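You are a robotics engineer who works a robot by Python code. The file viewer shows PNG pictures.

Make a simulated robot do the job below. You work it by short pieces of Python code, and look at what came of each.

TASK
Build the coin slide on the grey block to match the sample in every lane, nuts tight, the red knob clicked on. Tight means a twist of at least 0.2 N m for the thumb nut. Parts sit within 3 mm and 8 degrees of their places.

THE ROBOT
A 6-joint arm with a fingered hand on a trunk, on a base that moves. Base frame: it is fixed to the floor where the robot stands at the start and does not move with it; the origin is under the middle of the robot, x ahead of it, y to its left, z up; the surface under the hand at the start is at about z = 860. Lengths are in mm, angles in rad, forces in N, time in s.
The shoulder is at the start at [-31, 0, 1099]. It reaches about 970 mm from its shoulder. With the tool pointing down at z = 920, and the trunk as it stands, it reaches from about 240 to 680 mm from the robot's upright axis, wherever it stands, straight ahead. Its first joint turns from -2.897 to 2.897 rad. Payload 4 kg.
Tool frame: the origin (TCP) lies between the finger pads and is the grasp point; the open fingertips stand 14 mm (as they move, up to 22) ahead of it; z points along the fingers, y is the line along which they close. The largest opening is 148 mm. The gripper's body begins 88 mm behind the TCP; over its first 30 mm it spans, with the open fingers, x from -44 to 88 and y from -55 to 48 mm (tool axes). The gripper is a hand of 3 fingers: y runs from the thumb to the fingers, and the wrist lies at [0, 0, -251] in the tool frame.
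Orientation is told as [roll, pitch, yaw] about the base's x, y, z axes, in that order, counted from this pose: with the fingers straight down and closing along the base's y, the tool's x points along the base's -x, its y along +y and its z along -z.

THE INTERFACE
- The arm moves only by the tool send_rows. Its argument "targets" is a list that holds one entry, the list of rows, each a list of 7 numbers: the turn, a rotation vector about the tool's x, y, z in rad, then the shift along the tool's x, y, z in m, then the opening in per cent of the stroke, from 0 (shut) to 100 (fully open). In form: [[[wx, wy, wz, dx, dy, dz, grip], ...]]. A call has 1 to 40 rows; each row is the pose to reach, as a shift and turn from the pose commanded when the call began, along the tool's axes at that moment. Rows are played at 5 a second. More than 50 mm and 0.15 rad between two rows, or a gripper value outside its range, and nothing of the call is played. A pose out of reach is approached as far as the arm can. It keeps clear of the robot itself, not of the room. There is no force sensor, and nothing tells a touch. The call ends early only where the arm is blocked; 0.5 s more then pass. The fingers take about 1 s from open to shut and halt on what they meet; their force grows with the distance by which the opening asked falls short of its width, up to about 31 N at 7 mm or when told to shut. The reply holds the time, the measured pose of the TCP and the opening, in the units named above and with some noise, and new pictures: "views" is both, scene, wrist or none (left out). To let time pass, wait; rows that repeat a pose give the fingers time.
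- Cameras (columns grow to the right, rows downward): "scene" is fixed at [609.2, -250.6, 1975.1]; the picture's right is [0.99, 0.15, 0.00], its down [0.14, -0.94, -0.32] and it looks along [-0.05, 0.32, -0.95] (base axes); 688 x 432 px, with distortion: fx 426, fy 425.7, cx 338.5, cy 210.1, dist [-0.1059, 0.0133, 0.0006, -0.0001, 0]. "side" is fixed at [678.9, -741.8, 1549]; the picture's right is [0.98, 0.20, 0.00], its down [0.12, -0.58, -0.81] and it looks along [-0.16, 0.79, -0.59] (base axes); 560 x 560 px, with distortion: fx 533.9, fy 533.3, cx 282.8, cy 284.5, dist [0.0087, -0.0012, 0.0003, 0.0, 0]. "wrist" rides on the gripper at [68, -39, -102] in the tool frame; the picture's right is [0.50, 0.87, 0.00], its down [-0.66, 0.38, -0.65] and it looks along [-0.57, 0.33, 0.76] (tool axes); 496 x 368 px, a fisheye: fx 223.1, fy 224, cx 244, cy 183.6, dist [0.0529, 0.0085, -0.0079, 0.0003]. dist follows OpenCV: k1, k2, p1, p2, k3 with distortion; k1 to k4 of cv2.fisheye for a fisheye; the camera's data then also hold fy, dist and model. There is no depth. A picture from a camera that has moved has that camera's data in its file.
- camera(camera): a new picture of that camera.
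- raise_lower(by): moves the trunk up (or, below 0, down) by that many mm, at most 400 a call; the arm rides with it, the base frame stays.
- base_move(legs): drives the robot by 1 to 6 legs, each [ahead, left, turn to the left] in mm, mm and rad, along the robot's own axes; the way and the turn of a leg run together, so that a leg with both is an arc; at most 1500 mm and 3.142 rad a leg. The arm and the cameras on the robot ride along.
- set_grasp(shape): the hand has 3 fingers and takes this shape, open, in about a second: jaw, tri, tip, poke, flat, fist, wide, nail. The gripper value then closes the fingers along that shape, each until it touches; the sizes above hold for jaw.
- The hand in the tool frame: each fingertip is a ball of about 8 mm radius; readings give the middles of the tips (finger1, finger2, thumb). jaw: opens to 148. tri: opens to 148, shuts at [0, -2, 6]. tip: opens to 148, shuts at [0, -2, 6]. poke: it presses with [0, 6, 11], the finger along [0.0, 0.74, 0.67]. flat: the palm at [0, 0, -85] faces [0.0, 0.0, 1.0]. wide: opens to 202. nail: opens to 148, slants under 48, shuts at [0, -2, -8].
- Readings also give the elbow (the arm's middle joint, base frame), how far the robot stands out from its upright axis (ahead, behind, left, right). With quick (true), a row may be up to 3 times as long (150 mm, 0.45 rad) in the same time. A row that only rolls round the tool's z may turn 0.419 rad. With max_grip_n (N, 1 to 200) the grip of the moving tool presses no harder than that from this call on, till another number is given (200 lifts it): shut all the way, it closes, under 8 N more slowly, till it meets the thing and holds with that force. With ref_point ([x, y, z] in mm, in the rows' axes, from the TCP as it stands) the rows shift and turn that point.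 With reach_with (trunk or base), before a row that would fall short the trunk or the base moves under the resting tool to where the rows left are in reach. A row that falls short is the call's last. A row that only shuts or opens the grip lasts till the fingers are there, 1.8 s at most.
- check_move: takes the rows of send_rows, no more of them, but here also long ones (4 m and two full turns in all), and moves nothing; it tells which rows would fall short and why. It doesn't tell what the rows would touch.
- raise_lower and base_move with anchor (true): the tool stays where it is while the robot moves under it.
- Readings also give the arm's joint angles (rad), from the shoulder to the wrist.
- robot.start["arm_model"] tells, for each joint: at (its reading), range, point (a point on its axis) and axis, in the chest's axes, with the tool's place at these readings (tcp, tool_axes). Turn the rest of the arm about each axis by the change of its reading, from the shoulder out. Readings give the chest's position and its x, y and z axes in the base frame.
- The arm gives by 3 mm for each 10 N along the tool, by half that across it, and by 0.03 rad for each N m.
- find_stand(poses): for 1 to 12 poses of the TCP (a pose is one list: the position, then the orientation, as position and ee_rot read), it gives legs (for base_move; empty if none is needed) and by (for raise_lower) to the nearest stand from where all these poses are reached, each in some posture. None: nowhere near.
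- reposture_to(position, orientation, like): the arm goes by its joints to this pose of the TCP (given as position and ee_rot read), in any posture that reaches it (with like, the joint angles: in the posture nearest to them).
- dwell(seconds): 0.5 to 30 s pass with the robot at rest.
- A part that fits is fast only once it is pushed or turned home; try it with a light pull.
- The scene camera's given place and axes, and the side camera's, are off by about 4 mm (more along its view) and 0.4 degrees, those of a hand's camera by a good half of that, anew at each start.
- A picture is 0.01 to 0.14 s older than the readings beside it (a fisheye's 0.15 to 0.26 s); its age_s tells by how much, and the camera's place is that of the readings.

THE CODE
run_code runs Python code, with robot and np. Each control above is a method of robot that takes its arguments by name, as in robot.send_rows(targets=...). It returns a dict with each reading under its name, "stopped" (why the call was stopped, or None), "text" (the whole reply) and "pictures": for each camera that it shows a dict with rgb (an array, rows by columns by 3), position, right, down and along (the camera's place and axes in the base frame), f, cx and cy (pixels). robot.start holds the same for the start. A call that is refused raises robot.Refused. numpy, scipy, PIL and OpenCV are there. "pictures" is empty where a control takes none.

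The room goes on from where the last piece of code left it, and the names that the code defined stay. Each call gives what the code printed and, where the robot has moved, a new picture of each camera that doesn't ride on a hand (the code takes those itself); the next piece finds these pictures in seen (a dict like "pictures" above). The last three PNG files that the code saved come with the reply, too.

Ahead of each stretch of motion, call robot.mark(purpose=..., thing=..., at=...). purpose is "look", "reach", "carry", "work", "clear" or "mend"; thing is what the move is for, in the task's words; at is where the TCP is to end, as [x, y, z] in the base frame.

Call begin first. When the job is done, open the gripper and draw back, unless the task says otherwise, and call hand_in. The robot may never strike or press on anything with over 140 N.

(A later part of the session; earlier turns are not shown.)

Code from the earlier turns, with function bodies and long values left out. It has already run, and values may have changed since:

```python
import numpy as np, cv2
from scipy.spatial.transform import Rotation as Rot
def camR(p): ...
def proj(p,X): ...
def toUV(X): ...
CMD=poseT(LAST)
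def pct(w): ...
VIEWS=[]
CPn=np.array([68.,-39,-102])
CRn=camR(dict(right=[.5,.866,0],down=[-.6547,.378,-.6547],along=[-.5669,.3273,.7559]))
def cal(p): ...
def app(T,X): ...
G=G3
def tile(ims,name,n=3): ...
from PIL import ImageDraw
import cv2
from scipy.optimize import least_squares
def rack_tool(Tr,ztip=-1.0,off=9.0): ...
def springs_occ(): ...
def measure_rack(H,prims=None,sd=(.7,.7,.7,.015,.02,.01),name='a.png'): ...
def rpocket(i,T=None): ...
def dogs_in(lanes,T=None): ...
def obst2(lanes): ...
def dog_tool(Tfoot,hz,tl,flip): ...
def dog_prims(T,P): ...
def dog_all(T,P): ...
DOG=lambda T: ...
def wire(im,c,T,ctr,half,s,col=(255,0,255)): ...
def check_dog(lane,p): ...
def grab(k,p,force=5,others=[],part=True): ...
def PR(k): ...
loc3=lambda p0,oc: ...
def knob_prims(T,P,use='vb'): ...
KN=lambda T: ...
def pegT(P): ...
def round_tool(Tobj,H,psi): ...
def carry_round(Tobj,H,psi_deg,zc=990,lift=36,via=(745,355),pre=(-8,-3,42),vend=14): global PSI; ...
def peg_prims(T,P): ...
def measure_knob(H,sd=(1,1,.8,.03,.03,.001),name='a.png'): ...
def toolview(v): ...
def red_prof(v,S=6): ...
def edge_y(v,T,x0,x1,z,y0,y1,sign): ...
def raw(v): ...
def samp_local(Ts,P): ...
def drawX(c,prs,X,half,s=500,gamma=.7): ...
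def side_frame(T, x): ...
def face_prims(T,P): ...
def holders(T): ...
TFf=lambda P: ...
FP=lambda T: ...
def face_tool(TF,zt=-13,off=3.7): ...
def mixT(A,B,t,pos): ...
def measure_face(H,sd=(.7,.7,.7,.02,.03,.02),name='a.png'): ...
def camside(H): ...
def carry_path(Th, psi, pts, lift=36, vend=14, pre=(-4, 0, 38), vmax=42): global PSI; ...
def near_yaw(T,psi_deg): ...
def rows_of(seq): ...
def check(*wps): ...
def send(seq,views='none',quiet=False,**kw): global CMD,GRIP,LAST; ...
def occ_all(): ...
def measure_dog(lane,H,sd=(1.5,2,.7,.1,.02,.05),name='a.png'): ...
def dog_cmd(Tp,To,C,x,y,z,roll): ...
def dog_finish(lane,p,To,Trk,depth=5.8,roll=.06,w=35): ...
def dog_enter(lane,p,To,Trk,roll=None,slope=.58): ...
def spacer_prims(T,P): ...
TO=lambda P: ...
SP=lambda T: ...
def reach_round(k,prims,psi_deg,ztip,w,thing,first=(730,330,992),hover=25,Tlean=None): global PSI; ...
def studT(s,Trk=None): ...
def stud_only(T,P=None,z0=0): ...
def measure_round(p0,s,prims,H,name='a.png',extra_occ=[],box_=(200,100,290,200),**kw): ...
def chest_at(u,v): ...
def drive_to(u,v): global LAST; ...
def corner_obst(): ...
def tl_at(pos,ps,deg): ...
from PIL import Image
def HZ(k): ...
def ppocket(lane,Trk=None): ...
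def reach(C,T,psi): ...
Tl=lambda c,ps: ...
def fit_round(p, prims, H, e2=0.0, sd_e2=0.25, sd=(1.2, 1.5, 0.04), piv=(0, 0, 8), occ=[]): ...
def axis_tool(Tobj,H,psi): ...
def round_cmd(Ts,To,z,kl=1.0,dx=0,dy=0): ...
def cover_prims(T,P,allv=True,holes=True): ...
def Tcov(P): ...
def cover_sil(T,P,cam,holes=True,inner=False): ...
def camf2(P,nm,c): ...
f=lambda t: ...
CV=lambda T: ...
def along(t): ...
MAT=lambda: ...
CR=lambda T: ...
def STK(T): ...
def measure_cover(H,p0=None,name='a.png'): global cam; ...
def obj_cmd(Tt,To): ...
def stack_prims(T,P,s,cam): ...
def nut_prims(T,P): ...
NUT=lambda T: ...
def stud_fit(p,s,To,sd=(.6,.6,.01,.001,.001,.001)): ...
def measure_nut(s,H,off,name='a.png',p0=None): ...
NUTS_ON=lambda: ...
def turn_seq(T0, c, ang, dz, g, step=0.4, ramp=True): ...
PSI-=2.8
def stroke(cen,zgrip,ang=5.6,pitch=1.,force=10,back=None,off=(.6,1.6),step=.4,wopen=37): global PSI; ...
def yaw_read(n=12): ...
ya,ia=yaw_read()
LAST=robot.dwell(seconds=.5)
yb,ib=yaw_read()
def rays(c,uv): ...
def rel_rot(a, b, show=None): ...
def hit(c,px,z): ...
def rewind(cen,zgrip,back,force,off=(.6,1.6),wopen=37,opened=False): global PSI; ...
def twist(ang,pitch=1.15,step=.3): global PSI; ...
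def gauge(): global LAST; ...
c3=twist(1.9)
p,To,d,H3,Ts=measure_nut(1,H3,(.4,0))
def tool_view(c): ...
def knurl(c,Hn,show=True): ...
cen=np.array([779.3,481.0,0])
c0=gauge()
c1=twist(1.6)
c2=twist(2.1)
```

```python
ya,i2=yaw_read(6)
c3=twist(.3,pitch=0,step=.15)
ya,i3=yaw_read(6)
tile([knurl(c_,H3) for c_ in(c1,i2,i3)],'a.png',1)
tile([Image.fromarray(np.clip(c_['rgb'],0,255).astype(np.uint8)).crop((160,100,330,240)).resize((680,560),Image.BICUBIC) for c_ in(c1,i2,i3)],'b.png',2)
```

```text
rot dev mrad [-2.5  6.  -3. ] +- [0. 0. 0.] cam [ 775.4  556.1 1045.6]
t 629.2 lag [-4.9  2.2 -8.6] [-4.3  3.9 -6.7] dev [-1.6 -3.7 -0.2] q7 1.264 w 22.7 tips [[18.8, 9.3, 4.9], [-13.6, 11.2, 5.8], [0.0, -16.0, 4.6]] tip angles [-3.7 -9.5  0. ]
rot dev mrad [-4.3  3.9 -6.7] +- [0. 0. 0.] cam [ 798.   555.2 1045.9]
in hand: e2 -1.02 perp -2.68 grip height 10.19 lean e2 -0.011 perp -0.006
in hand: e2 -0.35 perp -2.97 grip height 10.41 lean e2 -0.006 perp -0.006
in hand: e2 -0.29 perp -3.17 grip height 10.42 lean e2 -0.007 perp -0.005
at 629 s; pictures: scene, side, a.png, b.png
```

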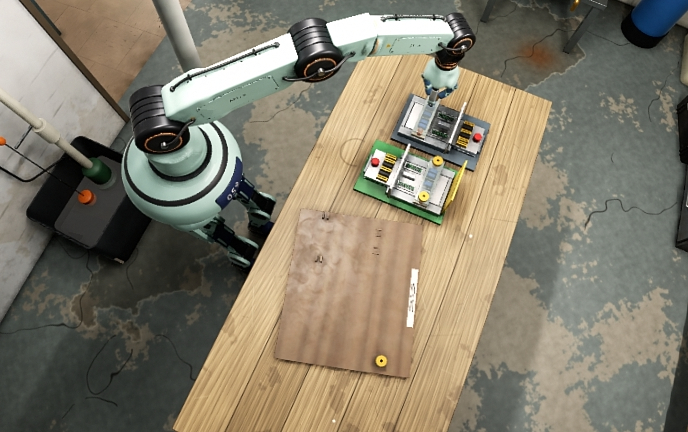

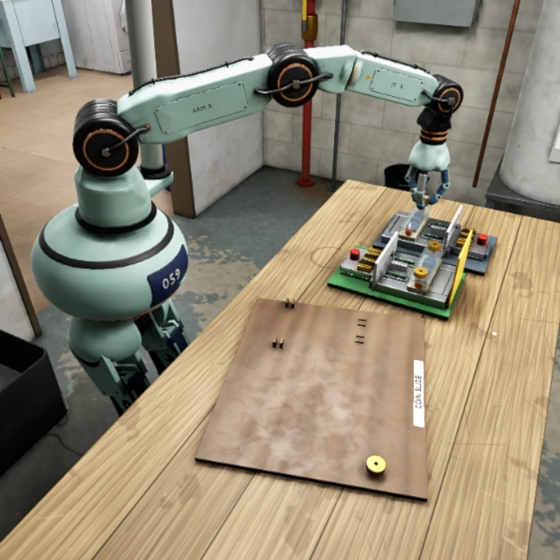

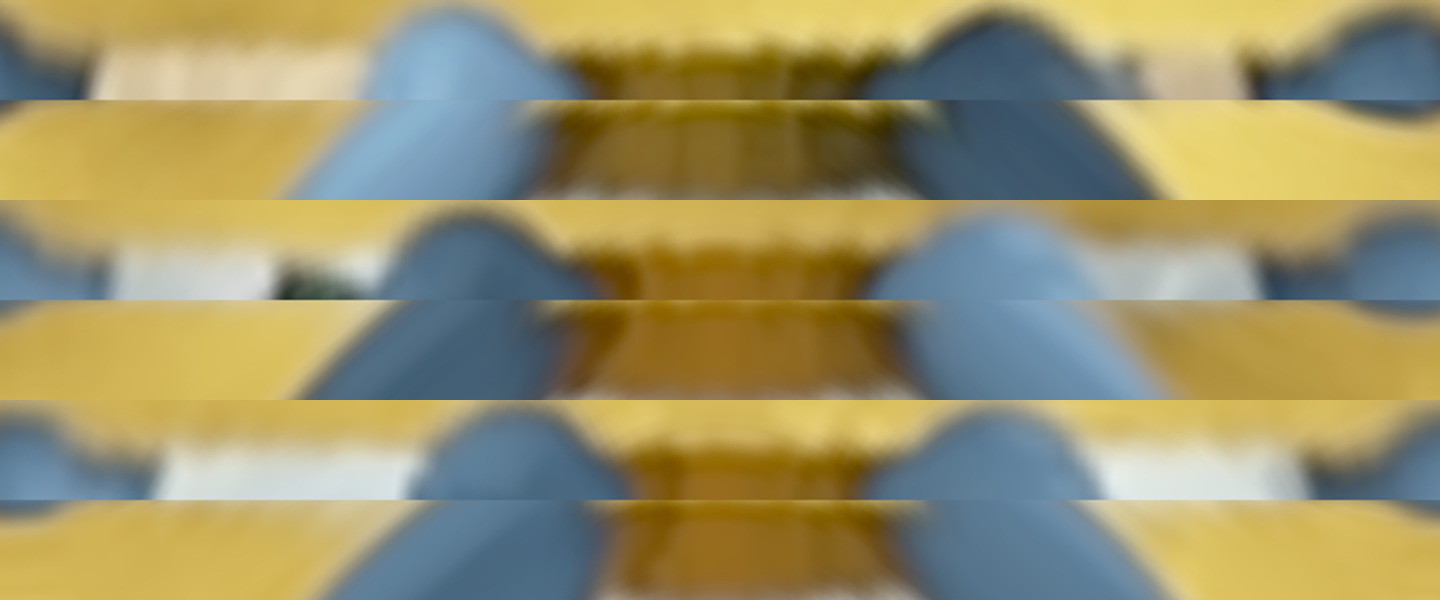

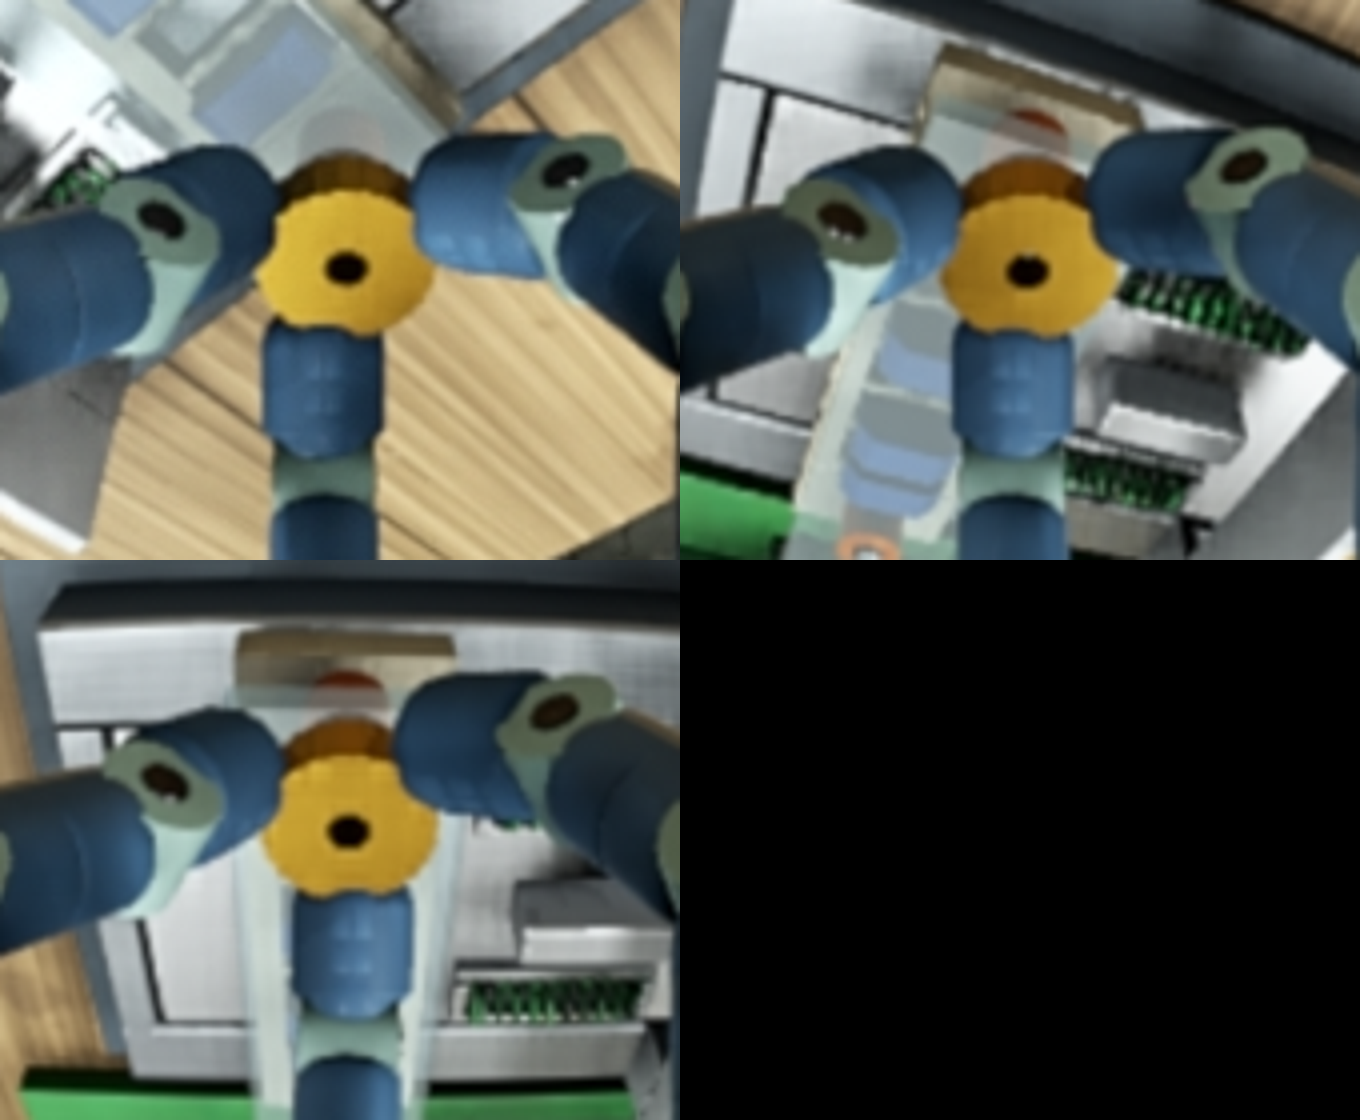

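```python
r=send([(CMD.copy(),0)]*2+turn_seq(CMD.copy(),cen,-.3,0,0,step=.12),max_grip_n=28,quiet=True); PSI-=.3; gauge()
ya,i4=yaw_read(6)
tile([knurl(c_,H3) for c_ in(c1,i2,i3,i4)],'a.png',1)
tile([Image.fromarray(np.clip(c_['rgb'],0,255).astype(np.uint8)).crop((160,100,330,240)).resize((680,560),Image.BICUBIC) for c_ in(i3,i4)],'b.png',2)
```

```text
t 630.8 lag [-4.   1.3 -3.6] [-3.1  0.4 -3.3] dev [-0.1 -0.6 -0.7] q7 1.564 w 23.3 tips [[17.4, 11.3, 4.9], [-14.1, 10.1, 6.6], [-0.2, -15.1, 4.1]] tip angles [ 3.  -5.6 -0.8]
rot dev mrad [-3.1  0.4 -3.3] +- [0. 0. 0.] cam [ 820.3  547.9 1046. ]
in hand: e2 -1.02 perp -2.68 grip height 10.19 lean e2 -0.011 perp -0.006
in hand: e2 -0.35 perp -2.97 grip height 10.41 lean e2 -0.006 perp -0.006
in hand: e2 -0.29 perp -3.17 grip height 10.42 lean e2 -0.007 perp -0.005
in hand: e2 0.59 perp -3.17 grip height 9.88 lean e2 -0.006 perp -0.005
at 631 s; pictures: scene, side, a.png, b.png
```

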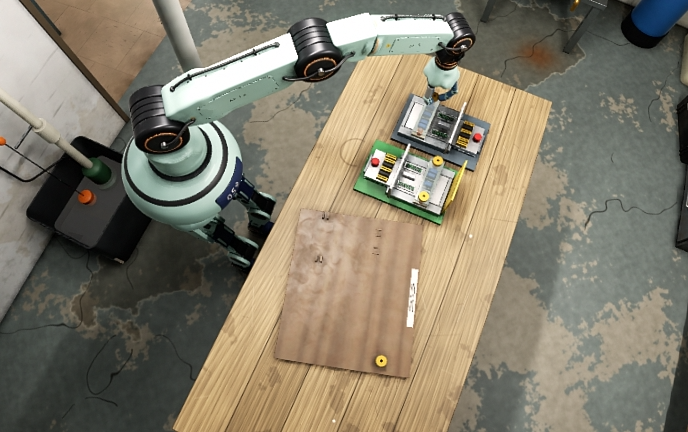

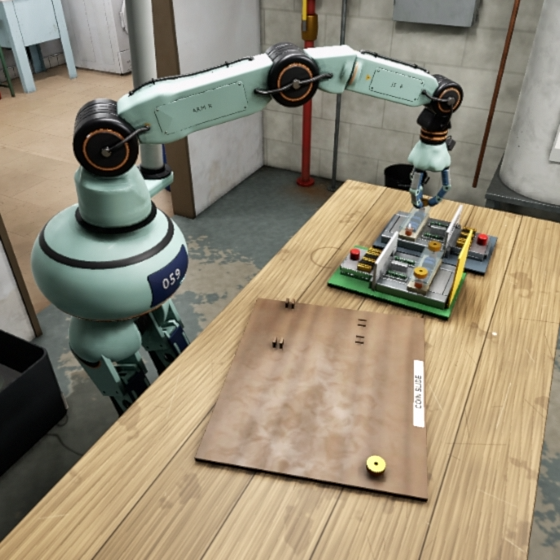

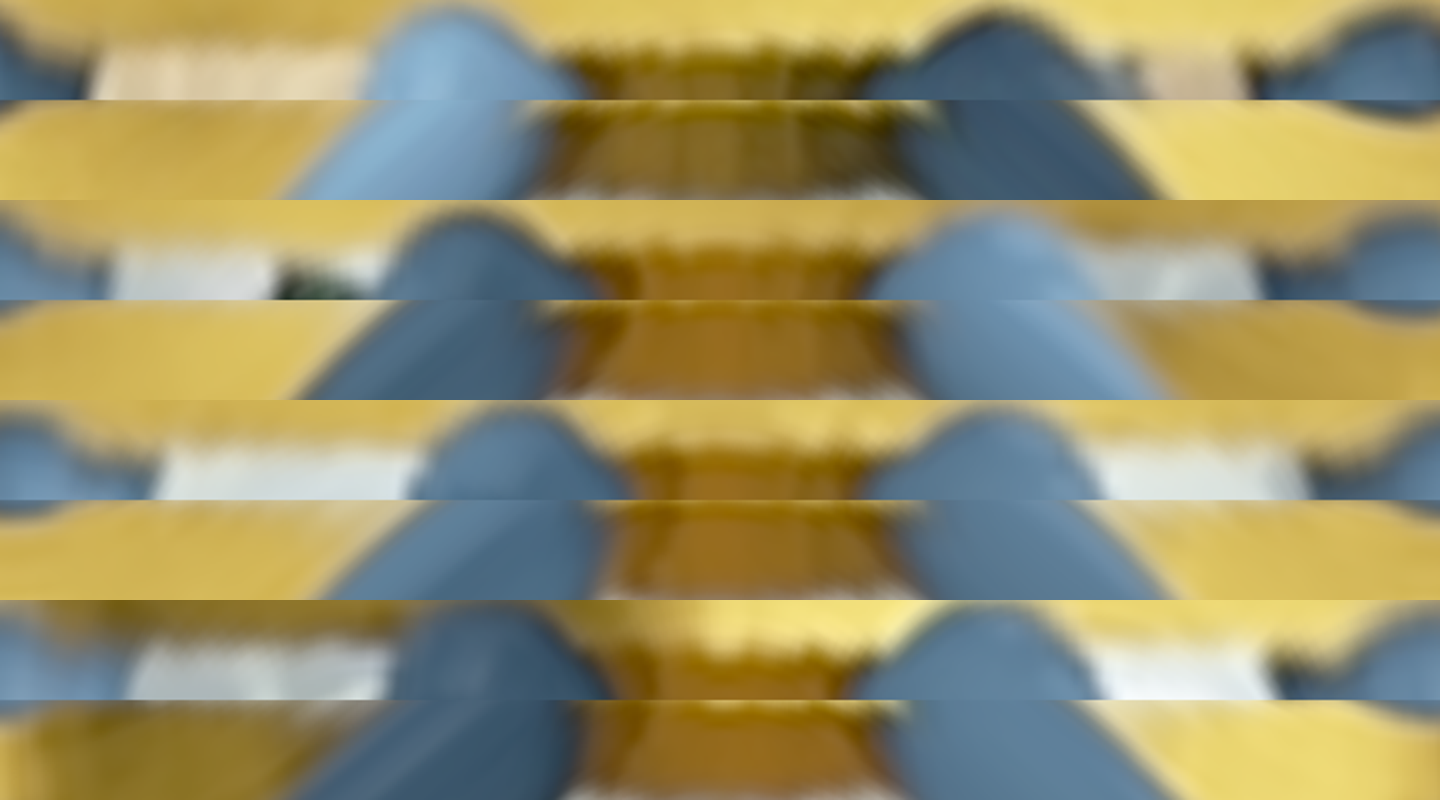

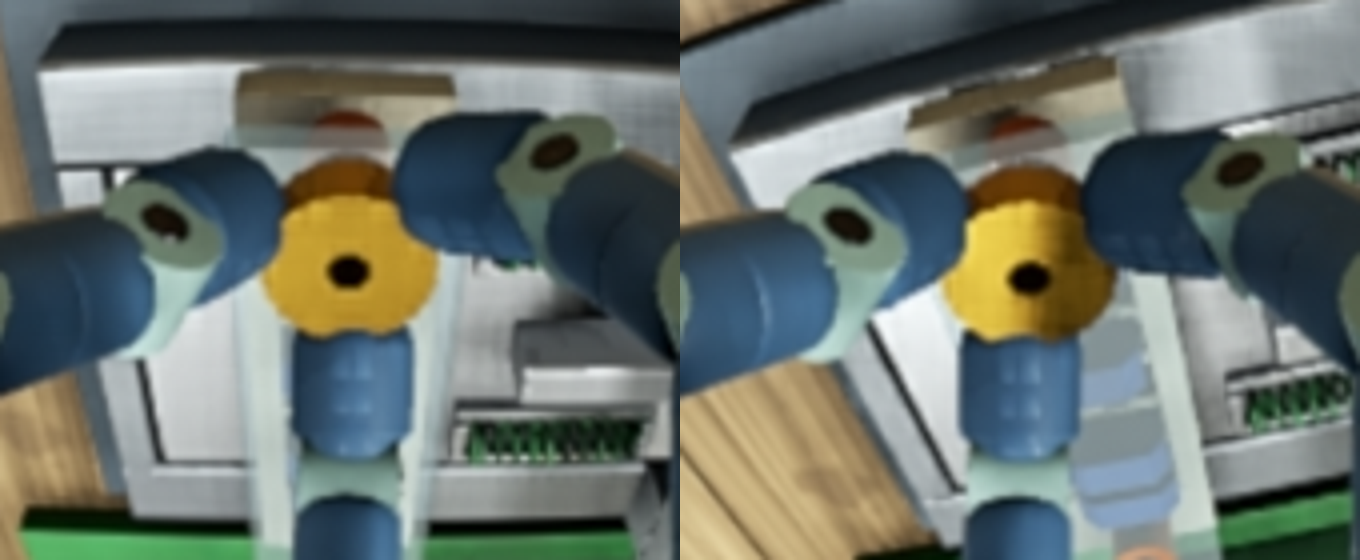

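```python
twist(.3,pitch=0,step=.12); ya,i5=yaw_read(6)
twist(.3,pitch=0,step=.12); ya,i6=yaw_read(6)
tile([knurl(c_,H3) for c_ in(c1,i3,i4,i5,i6)],'a.png',1)
tile([Image.fromarray(np.clip(c_['rgb'],0,255).astype(np.uint8)).crop((160,100,330,240)).resize((680,560),Image.BICUBIC) for c_ in(i5,i6)],'b.png',2)
```

```text
t 632.0 lag [-5.1  0.1  2.4] [-2.5  0.1  3. ] dev [-1.3 -1.4  0.4] q7 1.855 w 23.3 tips [[17.5, 11.6, 4.5], [-14.0, 7.9, 5.5], [-0.2, -15.1, 4.1]] tip angles [ 3.5  0.6 -0.8]
rot dev mrad [-2.5  0.1  3. ] +- [0. 0. 0.] cam [ 837.   532.8 1046.1]
t 633.3 lag [-4.3 -2.5  5.2] [-3.1 -0.6  4.5] dev [-1.3 -1.5 -1. ] q7 2.155 w 23.2 tips [[17.5, 11.6, 4.5], [-14.1, 10.0, 6.1], [-0.2, -15.1, 4.1]] tip angles [ 3.5 -5.3 -0.8]
rot dev mrad [-3.1 -0.6  4.5] +- [0. 0. 0.] cam [ 849.5  514.  1045.5]
in hand: e2 -1.02 perp -2.68 grip height 10.19 lean e2 -0.011 perp -0.006
in hand: e2 -0.29 perp -3.17 grip height 10.42 lean e2 -0.007 perp -0.005
in hand: e2 0.59 perp -3.17 grip height 9.88 lean e2 -0.006 perp -0.005
in hand: e2 0.48 perp -3.15 grip height 9.72 lean e2 -0.004 perp -0.004
in hand: e2 0.39 perp -3.13 grip height 9.76 lean e2 -0.009 perp -0.006
at 633 s; pictures: scene, side, a.png, b.png
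```

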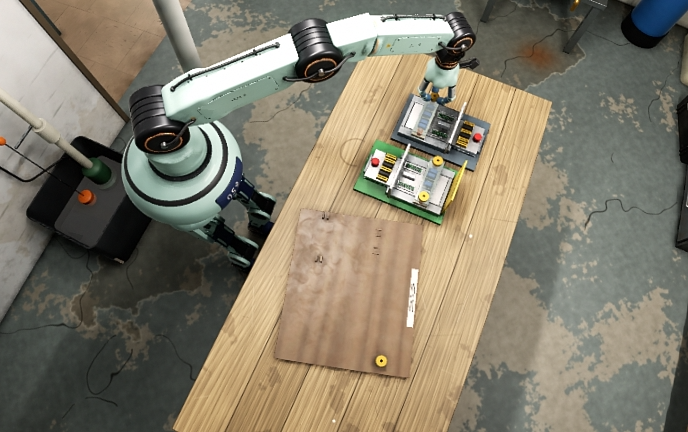

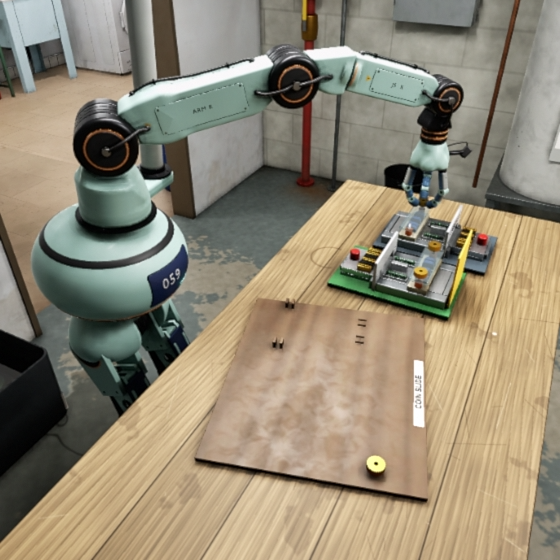

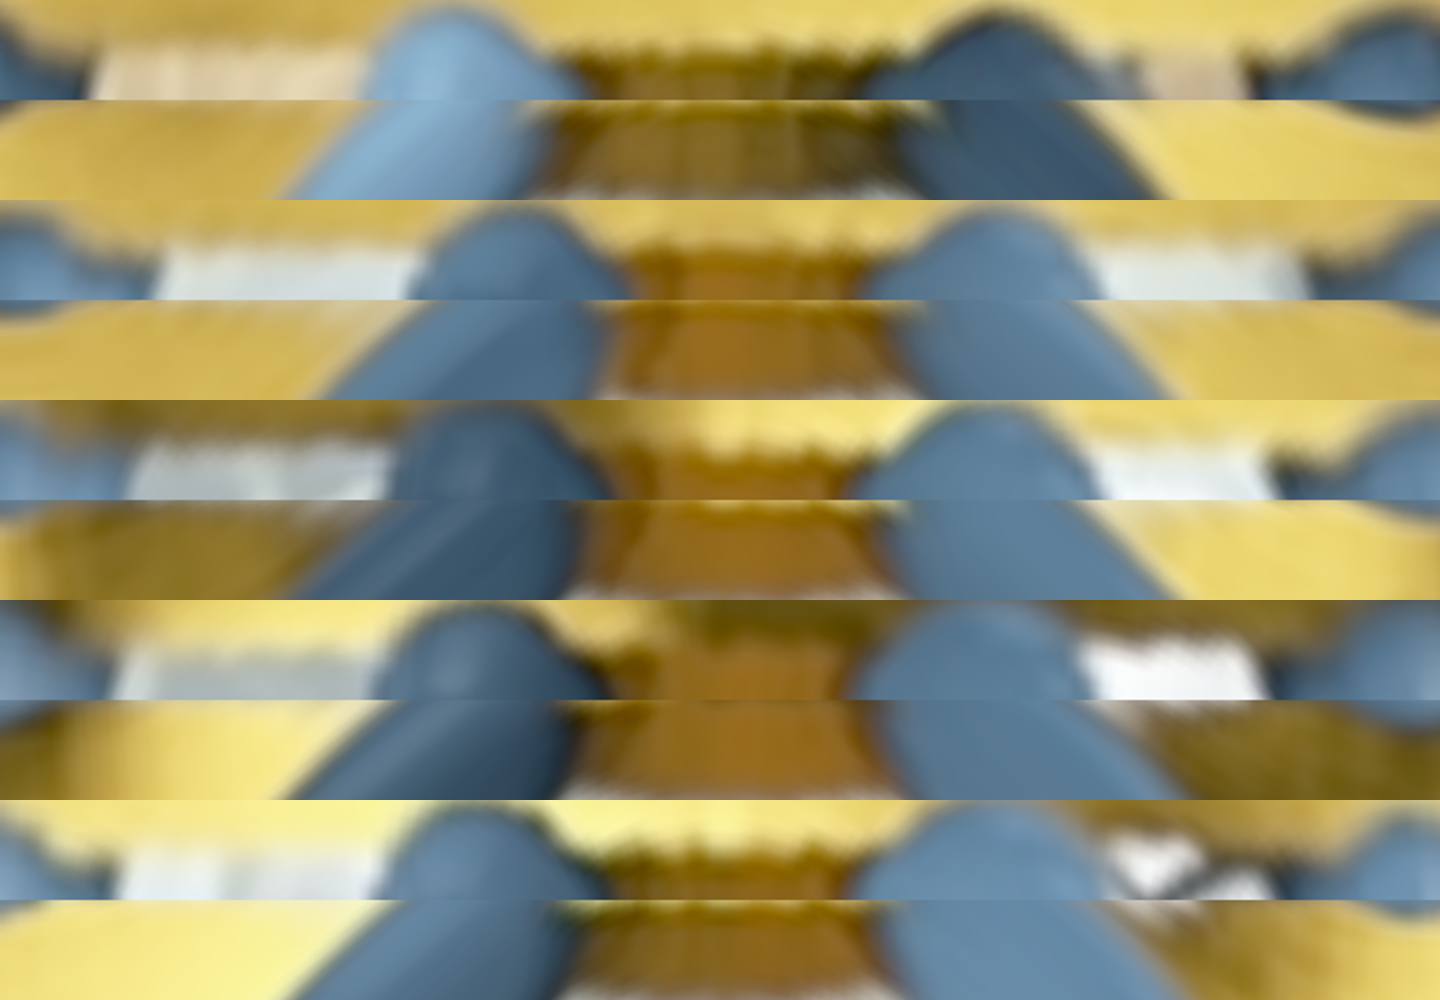

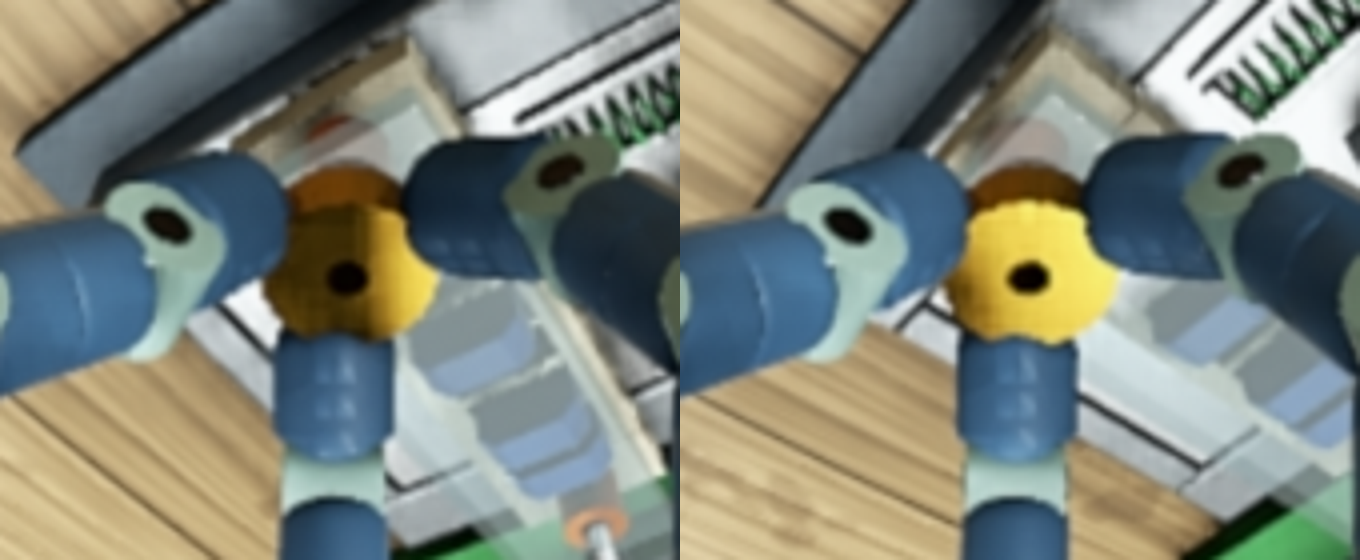

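```python
def phase(c,Hn,wins=((152,212),(36,88),(278,318)),N=24,ret=False):
    import io,contextlib
    v=tool_view(c) if 'T' not in c else c
    with contextlib.redirect_stdout(io.StringIO()): Hn=fit_round(v,NUT,Hn,e2=.3,sd_e2=.8,sd=(1.5,1.,.005))
    To=v['T']@Hn; th=np.radians(np.arange(0,360,.5)); rr=np.arange(11.8,15.01,.1); TH,RR=np.meshgrid(th,rr)
    X=app(To,np.c_[RR.ravel()*np.cos(TH.ravel()),RR.ravel()*np.sin(TH.ravel()),np.full(TH.size,G['nH'])]); px=proj(cal(v),X).reshape(TH.shape+(2,)).astype(np.float32)
    I=cv2.remap((255*(np.clip(v['rgb'],0,255)/255.)**1.).astype(np.float32),px[...,0],px[...,1],cv2.INTER_CUBIC)
    a=I[:4].mean(0); b=I[-4:].mean(0); a=cv2.GaussianBlur(a[None],(0,0),6)[0]; b=cv2.GaussianBlur(b[None],(0,0),6)[0]; dv=a-b; con=np.linalg.norm(dv,axis=1)
    al=np.clip(((I-b)*dv).sum(2)/np.maximum(con**2,1),-.2,1.2); r=11.8+al.sum(0)*.1
    a0=np.arctan2(To[1,0],To[0,0]); out=[]; Z=0
    for w0,w1 in wins:
        m=(np.degrees(th)>=w0)&(np.degrees(th)<=w1); t=th[m]; tc=t-t.mean(); A=np.c_[np.ones_like(t),tc,tc**2,np.cos(N*t),np.sin(N*t)]; wt=np.minimum(con[m],80)/80
        x=np.linalg.lstsq(A*wt[:,None],r[m]*wt,rcond=None)[0]; res=((A@x-r[m])*wt).std()/max(wt.mean(),.01); z=x[3]+1j*x[4]; out.append('%.1f(%.2f/%.2f)'%(np.degrees(np.angle(z))/N%15,abs(z),res)); Z+=z/max(res,.04)**2*m.sum()
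    ph=np.degrees(np.angle(Z))/N%15; print('phase in hand %.1f, in the room %.1f'%(ph,(ph+np.degrees(a0))%15),out); return ph
for c_ in(c0,c1,i2,i3,i4,i5,i6): phase(c_,H3)
```

```text
phase in hand 2.5, in the room 6.6 ['4.9(0.23/0.17)', '1.2(0.08/0.08)', '2.0(0.10/0.17)']
phase in hand 3.9, in the room 5.9 ['3.7(0.12/0.06)', '3.2(0.07/0.07)', '4.8(0.19/0.08)']
phase in hand 7.7, in the room 9.6 ['7.4(0.13/0.05)', '2.3(0.01/0.18)', '10.1(0.06/0.06)']
phase in hand 6.8, in the room 6.2 ['7.2(0.14/0.06)', '5.9(0.10/0.06)', '7.1(0.09/0.06)']
phase in hand 0.5, in the room 13.0 ['0.7(0.19/0.09)', '14.3(0.08/0.07)', '1.1(0.14/0.06)']
phase in hand 14.3, in the room 9.9 ['1.0(0.22/0.15)', '13.2(0.09/0.07)', '14.9(0.22/0.15)']
phase in hand 0.8, in the room 9.3 ['1.3(0.16/0.06)', '14.9(0.05/0.03)', '7.2(0.11/0.33)']
at 633 s; pictures: none, as the robot has not moved
```

```python
twist(.36,pitch=0,step=.12); ya,i7=yaw_read(6); phase(i7,H3)
twist(.36,pitch=0,step=.12); ya,i8=yaw_read(6); phase(i8,H3)
tile([knurl(c_,H3) for c_ in(i6,i7,i8)],'a.png',1)
tile([Image.fromarray(np.clip(c_['rgb'],0,255).astype(np.uint8)).crop((160,100,330,240)).resize((680,560),Image.BICUBIC) for c_ in(i7,i8)],'b.png',2)
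```

```text
t 634.6 lag [1.4 7.1 9.2] [2.1 6.3 8.2] dev [-1.6 -1.2 -0.9] q7 2.505 w 22.7 tips [[18.0, 10.1, 5.4], [-13.1, 11.1, 5.1], [0.0, -16.0, 3.8]] tip angles [ -0.7 -10.3   0. ]
rot dev mrad [2.1 6.3 8.2] +- [0. 0. 0.] cam [ 859.5  487.1 1046.3]
phase in hand 5.8, in the room 8.9 ['5.4(0.15/0.07)', '5.5(0.07/0.07)', '6.4(0.12/0.07)']
t 635.9 lag [ 4.8 -2.4  4.2] [ 4.  -3.7  3.7] dev [ 5.8 -0.8 -1.1] q7 2.868 w 21.9 tips [[14.0, 13.0, 3.9], [-8.6, -9.9, -2.4], [0.2, -10.5, 1.9]] tip angles [  12.9 -281.     1.1]
rot dev mrad [ 4.  -3.7  3.7] +- [0. 0. 0.] cam [ 861.3  457.2 1046.9]
phase in hand 2.0, in the room 14.2 ['13.3(0.09/0.09)', '10.8(0.12/0.06)', '3.5(0.10/0.03)']
in hand: e2 0.39 perp -3.13 grip height 9.76 lean e2 -0.009 perp -0.006
in hand: e2 0.22 perp -3.16 grip height 10.16 lean e2 -0.008 perp -0.005
in hand: e2 0.50 perp -5.21 grip height 10.24 lean e2 -0.007 perp -0.006
at 636 s; pictures: scene, side, a.png, b.png
```

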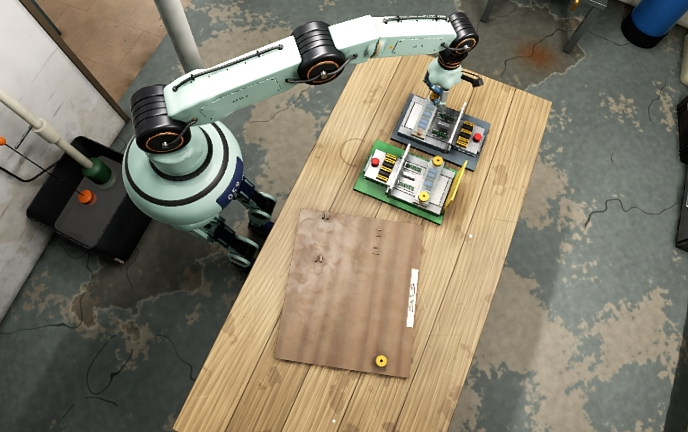

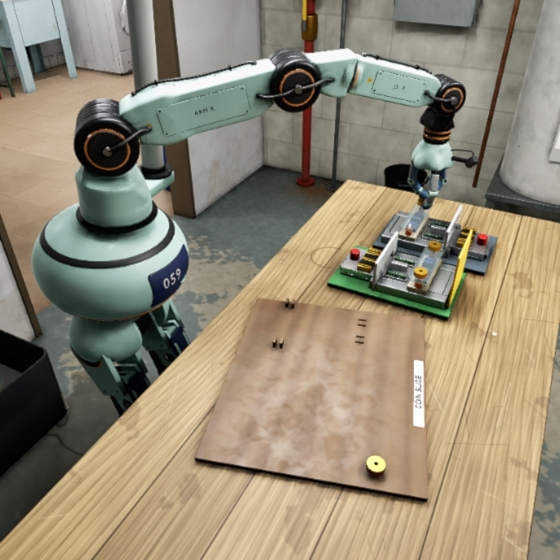

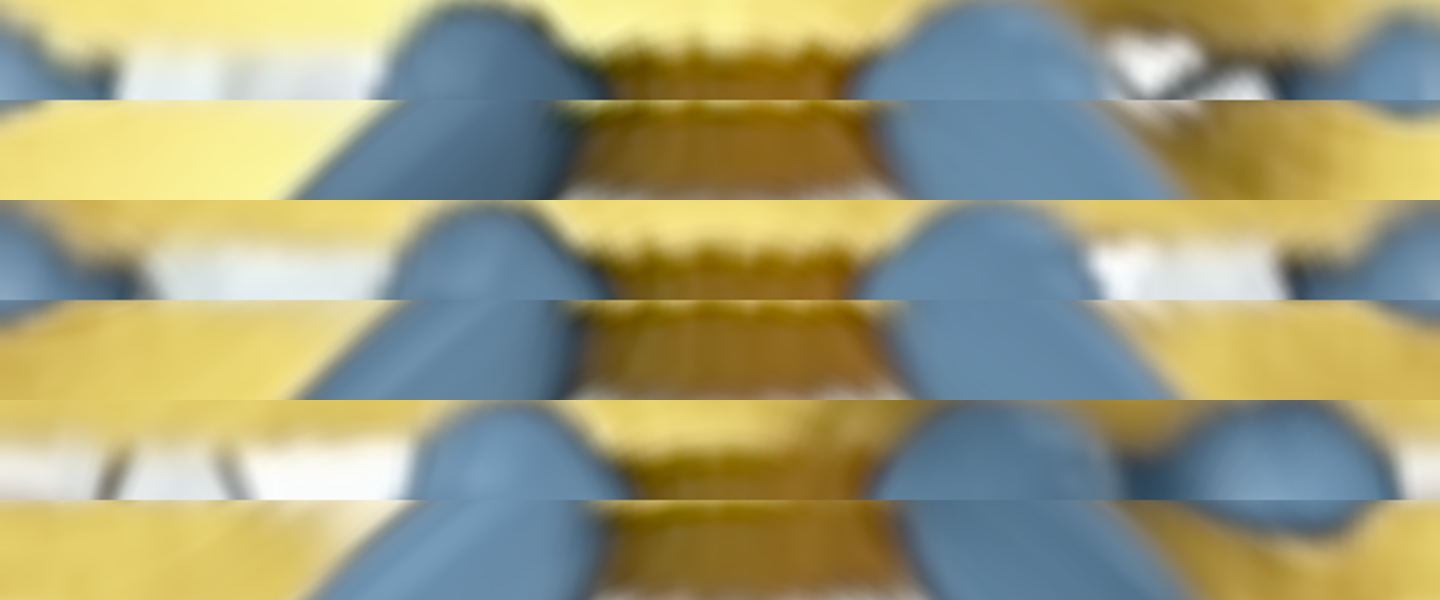

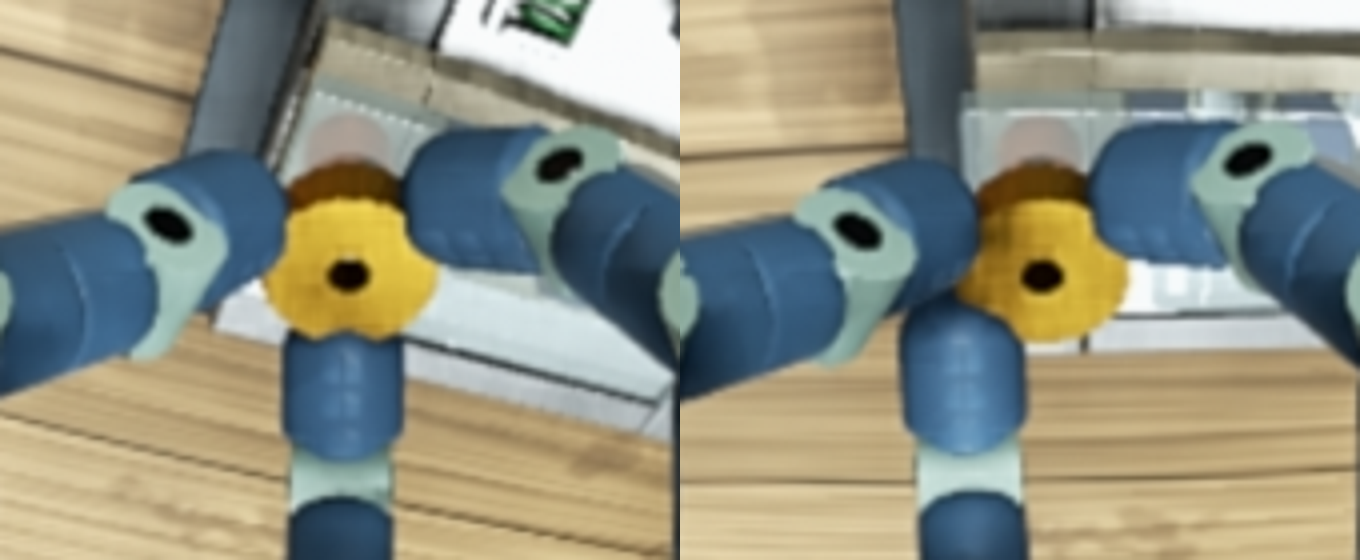

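```python
cen=np.array([779.3,480.7,0])
rewind(cen,944.9,1.9,200,off=(.2,.6)); c0=gauge()
ya,j0=yaw_read(6); phase(j0,H3)
twist(.27,pitch=0,step=.1); ya,j1=yaw_read(6); phase(j1,H3)
tile([knurl(c_,H3) for c_ in(j0,j1)],'a.png',1)
tile([Image.fromarray(np.clip(c_['rgb'],0,255).astype(np.uint8)).crop((160,100,330,240)).resize((680,560),Image.BICUBIC) for c_ in(j0,j1)],'b.png',2)
```

```text
t 640.1 pos [779.3, 481.4, 945.2] dev [0.62 0.58 0.3 ] w 22.0 tips [[14.7, 9.0, 5.4], [-16.8, 8.7, 4.7], [0.3, -16.8, 5.2]]
t 640.1 lag [-1.4 -0.4 -0.6] [-1.6 -1.2 -0.1] dev [0.6 0.6 0.3] q7 0.977 w 22.0 tips [[14.7, 9.0, 5.4], [-16.8, 8.7, 4.7], [0.3, -16.8, 5.2]] tip angles [1.5 2.6 1. ]
rot dev mrad [-1.6 -1.2 -0.1] +- [0. 0. 0.] cam [ 777.9  560.  1045.4]
phase in hand 9.8, in the room 10.6 ['11.6(0.11/0.05)', '8.9(0.06/0.05)', '7.7(0.06/0.04)']
t 641.4 lag [2.1 2.1 4.4] [3.3 5.2 3.8] dev [-0.4 -2.1  0. ] q7 1.237 w 21.9 tips [[17.0, 6.3, 4.9], [-12.6, 11.7, 3.7], [0.4, -15.8, 4.8]] tip angles [ -9.7 -12.9   1.5]
rot dev mrad [3.3 5.2 3.8] +- [0. 0. 0.] cam [ 798.7  556.5 1046.9]
phase in hand 9.8, in the room 10.4 ['10.5(0.16/0.12)', '6.7(0.03/0.09)', '9.7(0.10/0.06)']
in hand: e2 1.83 perp -0.74 grip height 9.11 lean e2 -0.003 perp -0.007
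in hand: e2 1.08 perp -1.64 grip height 9.50 lean e2 -0.005 perp -0.004
at 641 s; pictures: scene, side, a.png, b.png
```

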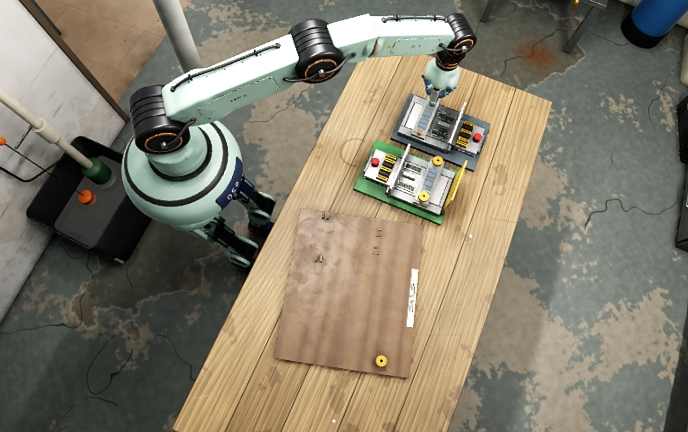

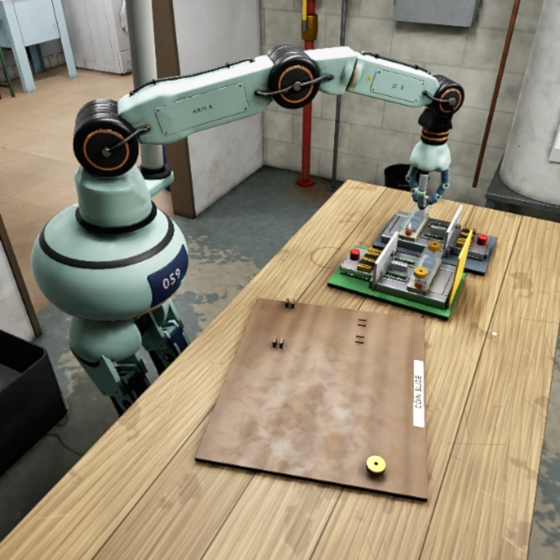

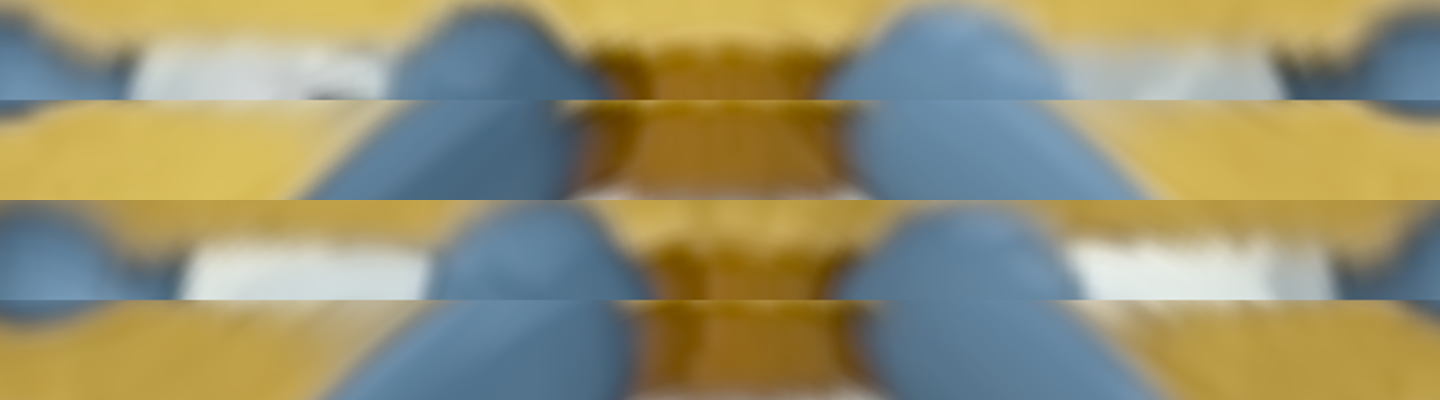

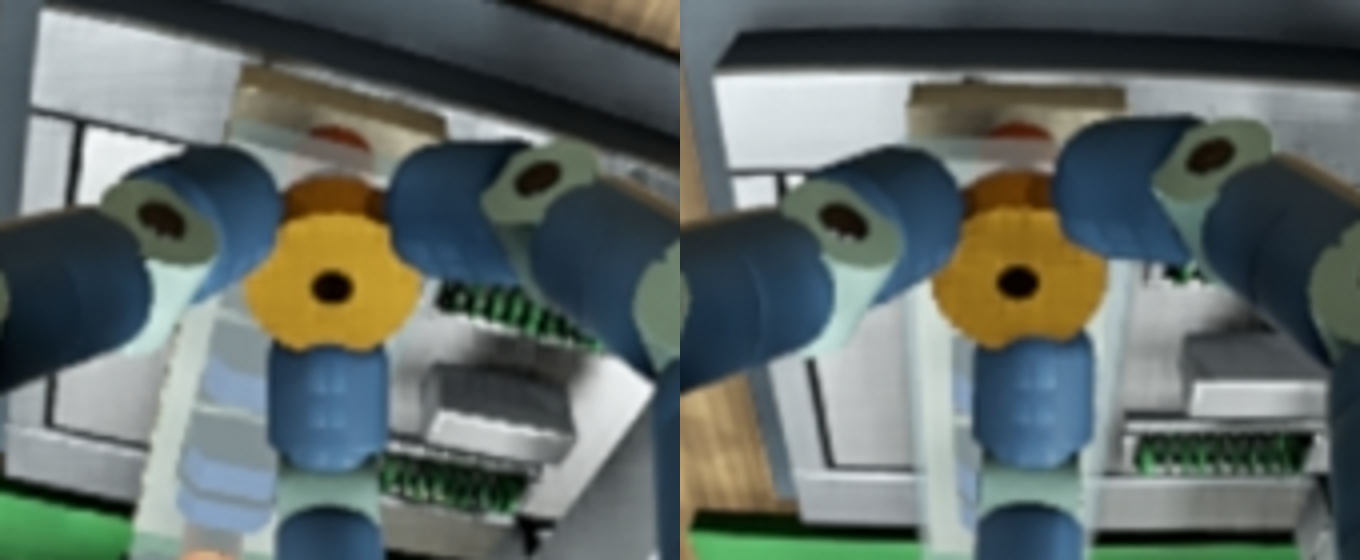

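```python
twist(.15,pitch=0,step=.1); ya,j2=yaw_read(8); phase(j2,H3); rA=dict(LAST)
tile([Image.fromarray(np.clip(c_['rgb'],0,255).astype(np.uint8)).crop((160,100,330,240)).resize((680,560),Image.BICUBIC) for c_ in(j1,j2)],'b.png',2)
```

```text
t 642.5 lag [ 1.4 -0.2  5.4] [ 4.6 -1.   5. ] dev [ 0.8  1.  -0.9] q7 1.389 w 22.5 tips [[15.6, 5.5, 4.0], [-14.3, 13.7, 5.4], [0.4, -15.8, 4.8]] tip angles [-10.6 -13.8   1.5]
rot dev mrad [ 4.6 -1.   5. ] +- [0. 0. 0.] cam [ 811.1  554.6 1045.5]
phase in hand 3.4, in the room 10.5 ['1.1(0.08/0.14)', '5.5(0.01/0.08)', '3.7(0.06/0.04)']
at 642 s; pictures: scene, side, b.png
```

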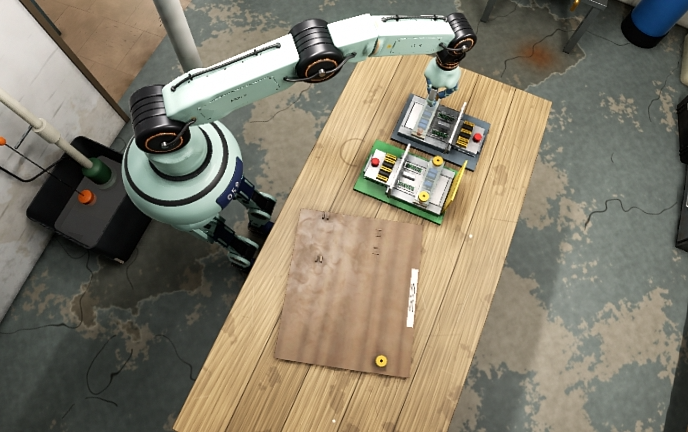

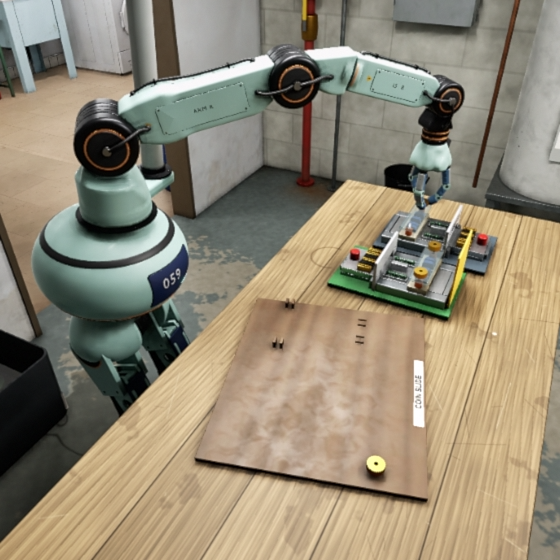

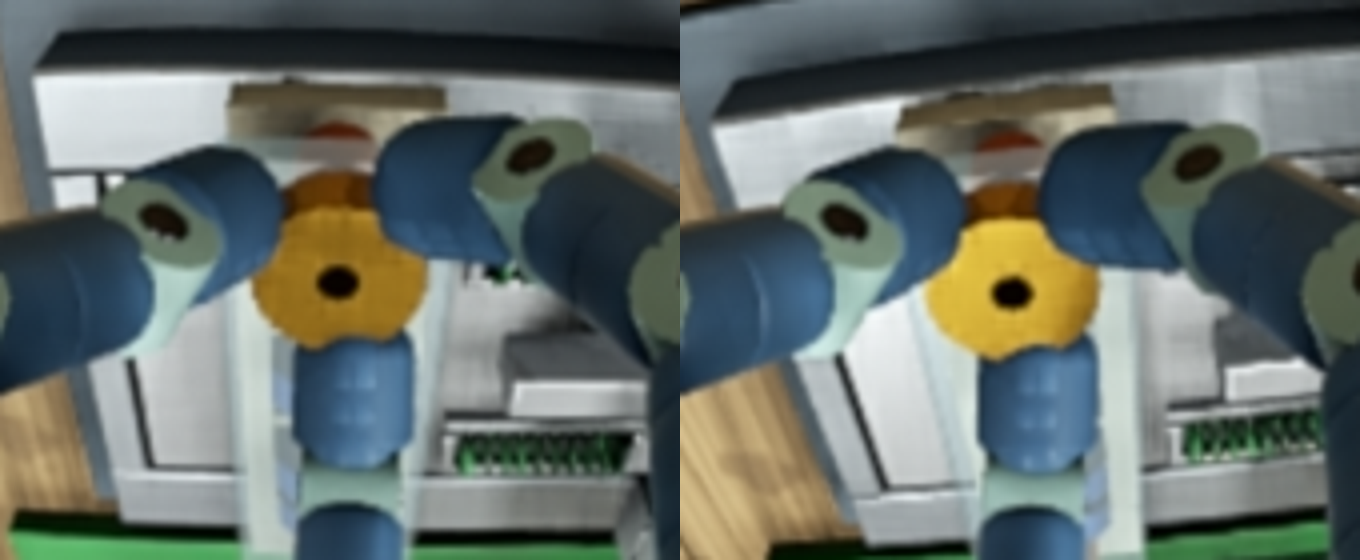

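```python
def rel_rot(a,b,show=None):
    g=lambda c:np.clip(255*(c['rgb'].mean(2)/255.)**.7,0,255).astype(np.uint8)
    A,B=g(a),g(b); m=np.zeros_like(A); yy,xx=np.mgrid[:368,:496]; m[(np.hypot(xx-244,yy-184)<236)&(yy<300)&(yy>6)]=255
    m[(yy>118)&(xx>80)&(xx<405)]=0; m[(yy>270)&(xx>50)&(xx<440)]=0
    m[(yy>212)&(yy<285)&(((xx>170)&(xx<215))|((xx>275)&(xx<316)))]=255
    pts=cv2.goodFeaturesToTrack(A,600,.004,4,mask=m); kw=dict(winSize=(11,11),maxLevel=2,criteria=(3,50,.001))
    p1,st,er=cv2.calcOpticalFlowPyrLK(A,B,pts,None,**kw); p2,st2,_=cv2.calcOpticalFlowPyrLK(B,A,p1,None,**kw)
    ok=(st[:,0]==1)&(np.linalg.norm((p2-pts)[:,0],axis=1)<.15)&(np.linalg.norm((p1-pts)[:,0],axis=1)<10); u0=pts[ok,0].astype(float); u1=p1[ok,0].astype(float); r0=rays(a,u0); r1=rays(a,u1); C=np.array(a['position'])
    t=np.where(r0[:,2]<-.02,(C[2]-860)/np.maximum(-r0[:,2],.02),1e4); Q=toUV(C+r0*t[:,None]); onT=(Q[:,0]>363)&(Q[:,0]<970)&(Q[:,1]<860)&(Q[:,1]>-500)
    t2=(C[2]-895)/np.maximum(-r0[:,2],.02); Q2=toUV(C+r0*t2[:,None]); onB=onT&(Q2[:,0]>560)&(Q2[:,0]<800)&(Q2[:,1]>340)&(Q2[:,1]<690)
    t=np.where(onB,t2,np.where(onT,t,np.minimum(C[2]/np.maximum(-r0[:,2],.02),2000.))); X=r0*t[:,None]
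    def f(x):
        Y=(X-x[3:])@Rot.from_rotvec(x[:3]/1000).as_matrix(); Y/=np.linalg.norm(Y,axis=1)[:,None]; return ((Y-r1)*223).ravel()
    s=least_squares(f,np.zeros(6),loss='soft_l1',f_scale=.08); s=least_squares(f,s.x,loss='cauchy',f_scale=.12); res=np.linalg.norm(s.fun.reshape(-1,3),axis=1)
    tcp=np.array(a['position'])-camR(a).T@CRn@CPn; sh=s.x[3:]+np.cross(s.x[:3]/1000,tcp-C)
    print('turn mrad',s.x[:3].round(2),'TCP shift',sh.round(2),'n',len(res),'far',int((~onT).sum()),'median px',np.median(res).round(3))
    if show:
        im=Image.fromarray(A).convert('RGB').resize((992,736)); dr=ImageDraw.Draw(im)
        for q0,q1,tt,rr in zip(u0,u1,onT,res): dr.line([q0[0]*2,q0[1]*2,q0[0]*2+(q1-q0)[0]*12,q0[1]*2+(q1-q0)[1]*12],fill=(255,0,0) if rr>.35 else((0,255,0) if tt else(0,128,255)))
        im.save(show)
    return s.x[:3],sh
send([(CMD.copy(),pct(37))]); LAST=robot.dwell(seconds=.5); gauge()
yb,j3=yaw_read(8); phase(j3,H3)
x=rel_rot(j2,j3,'a.png'); print(rA['joint angles'],LAST['joint angles'])
rel_rot(ia,ib)
```

```text
t 644.3 pos [778.9, 480.2, 945.2] dev [ 0.12 -0.86  0.3 ] w 36.4 tips [[23.1, 13.1, 6.0], [-22.8, 13.1, 5.8], [-0.1, -25.9, 6.6]]
t 644.8 lag [2.2 0.4 1.4] [3.7 0.3 0.5] dev [ 0.1 -0.9  0.4] q7 1.393 w 36.4 tips [[23.1, 13.1, 6.0], [-22.8, 13.1, 5.8], [-0.1, -25.9, 6.6]] tip angles [-0.4  0.1 -0.2]
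rot dev mrad [3.7 0.3 0.5] +- [0. 0. 0.] cam [ 810.4  553.8 1047.3]
phase in hand 3.5, in the room 10.4 ['3.4(0.17/0.08)', '3.2(0.10/0.05)', '4.1(0.06/0.02)']
turn mrad [ 0.06  0.1  -4.1 ] TCP shift [-1.17 -0.49  0.68] n 272 far 100 median px 0.326
[-0.648, 1.164, 0.0, 0.634, -0.045, 1.281, 1.389] [-0.648, 1.162, 0.0, 0.641, -0.045, 1.279, 1.393]
turn mrad [ 0.77 -0.3   0.56] TCP shift [ 0.42 -0.1   0.85] n 376 far 100 median px 0.184
at 645 s; pictures: scene, side, a.png
```

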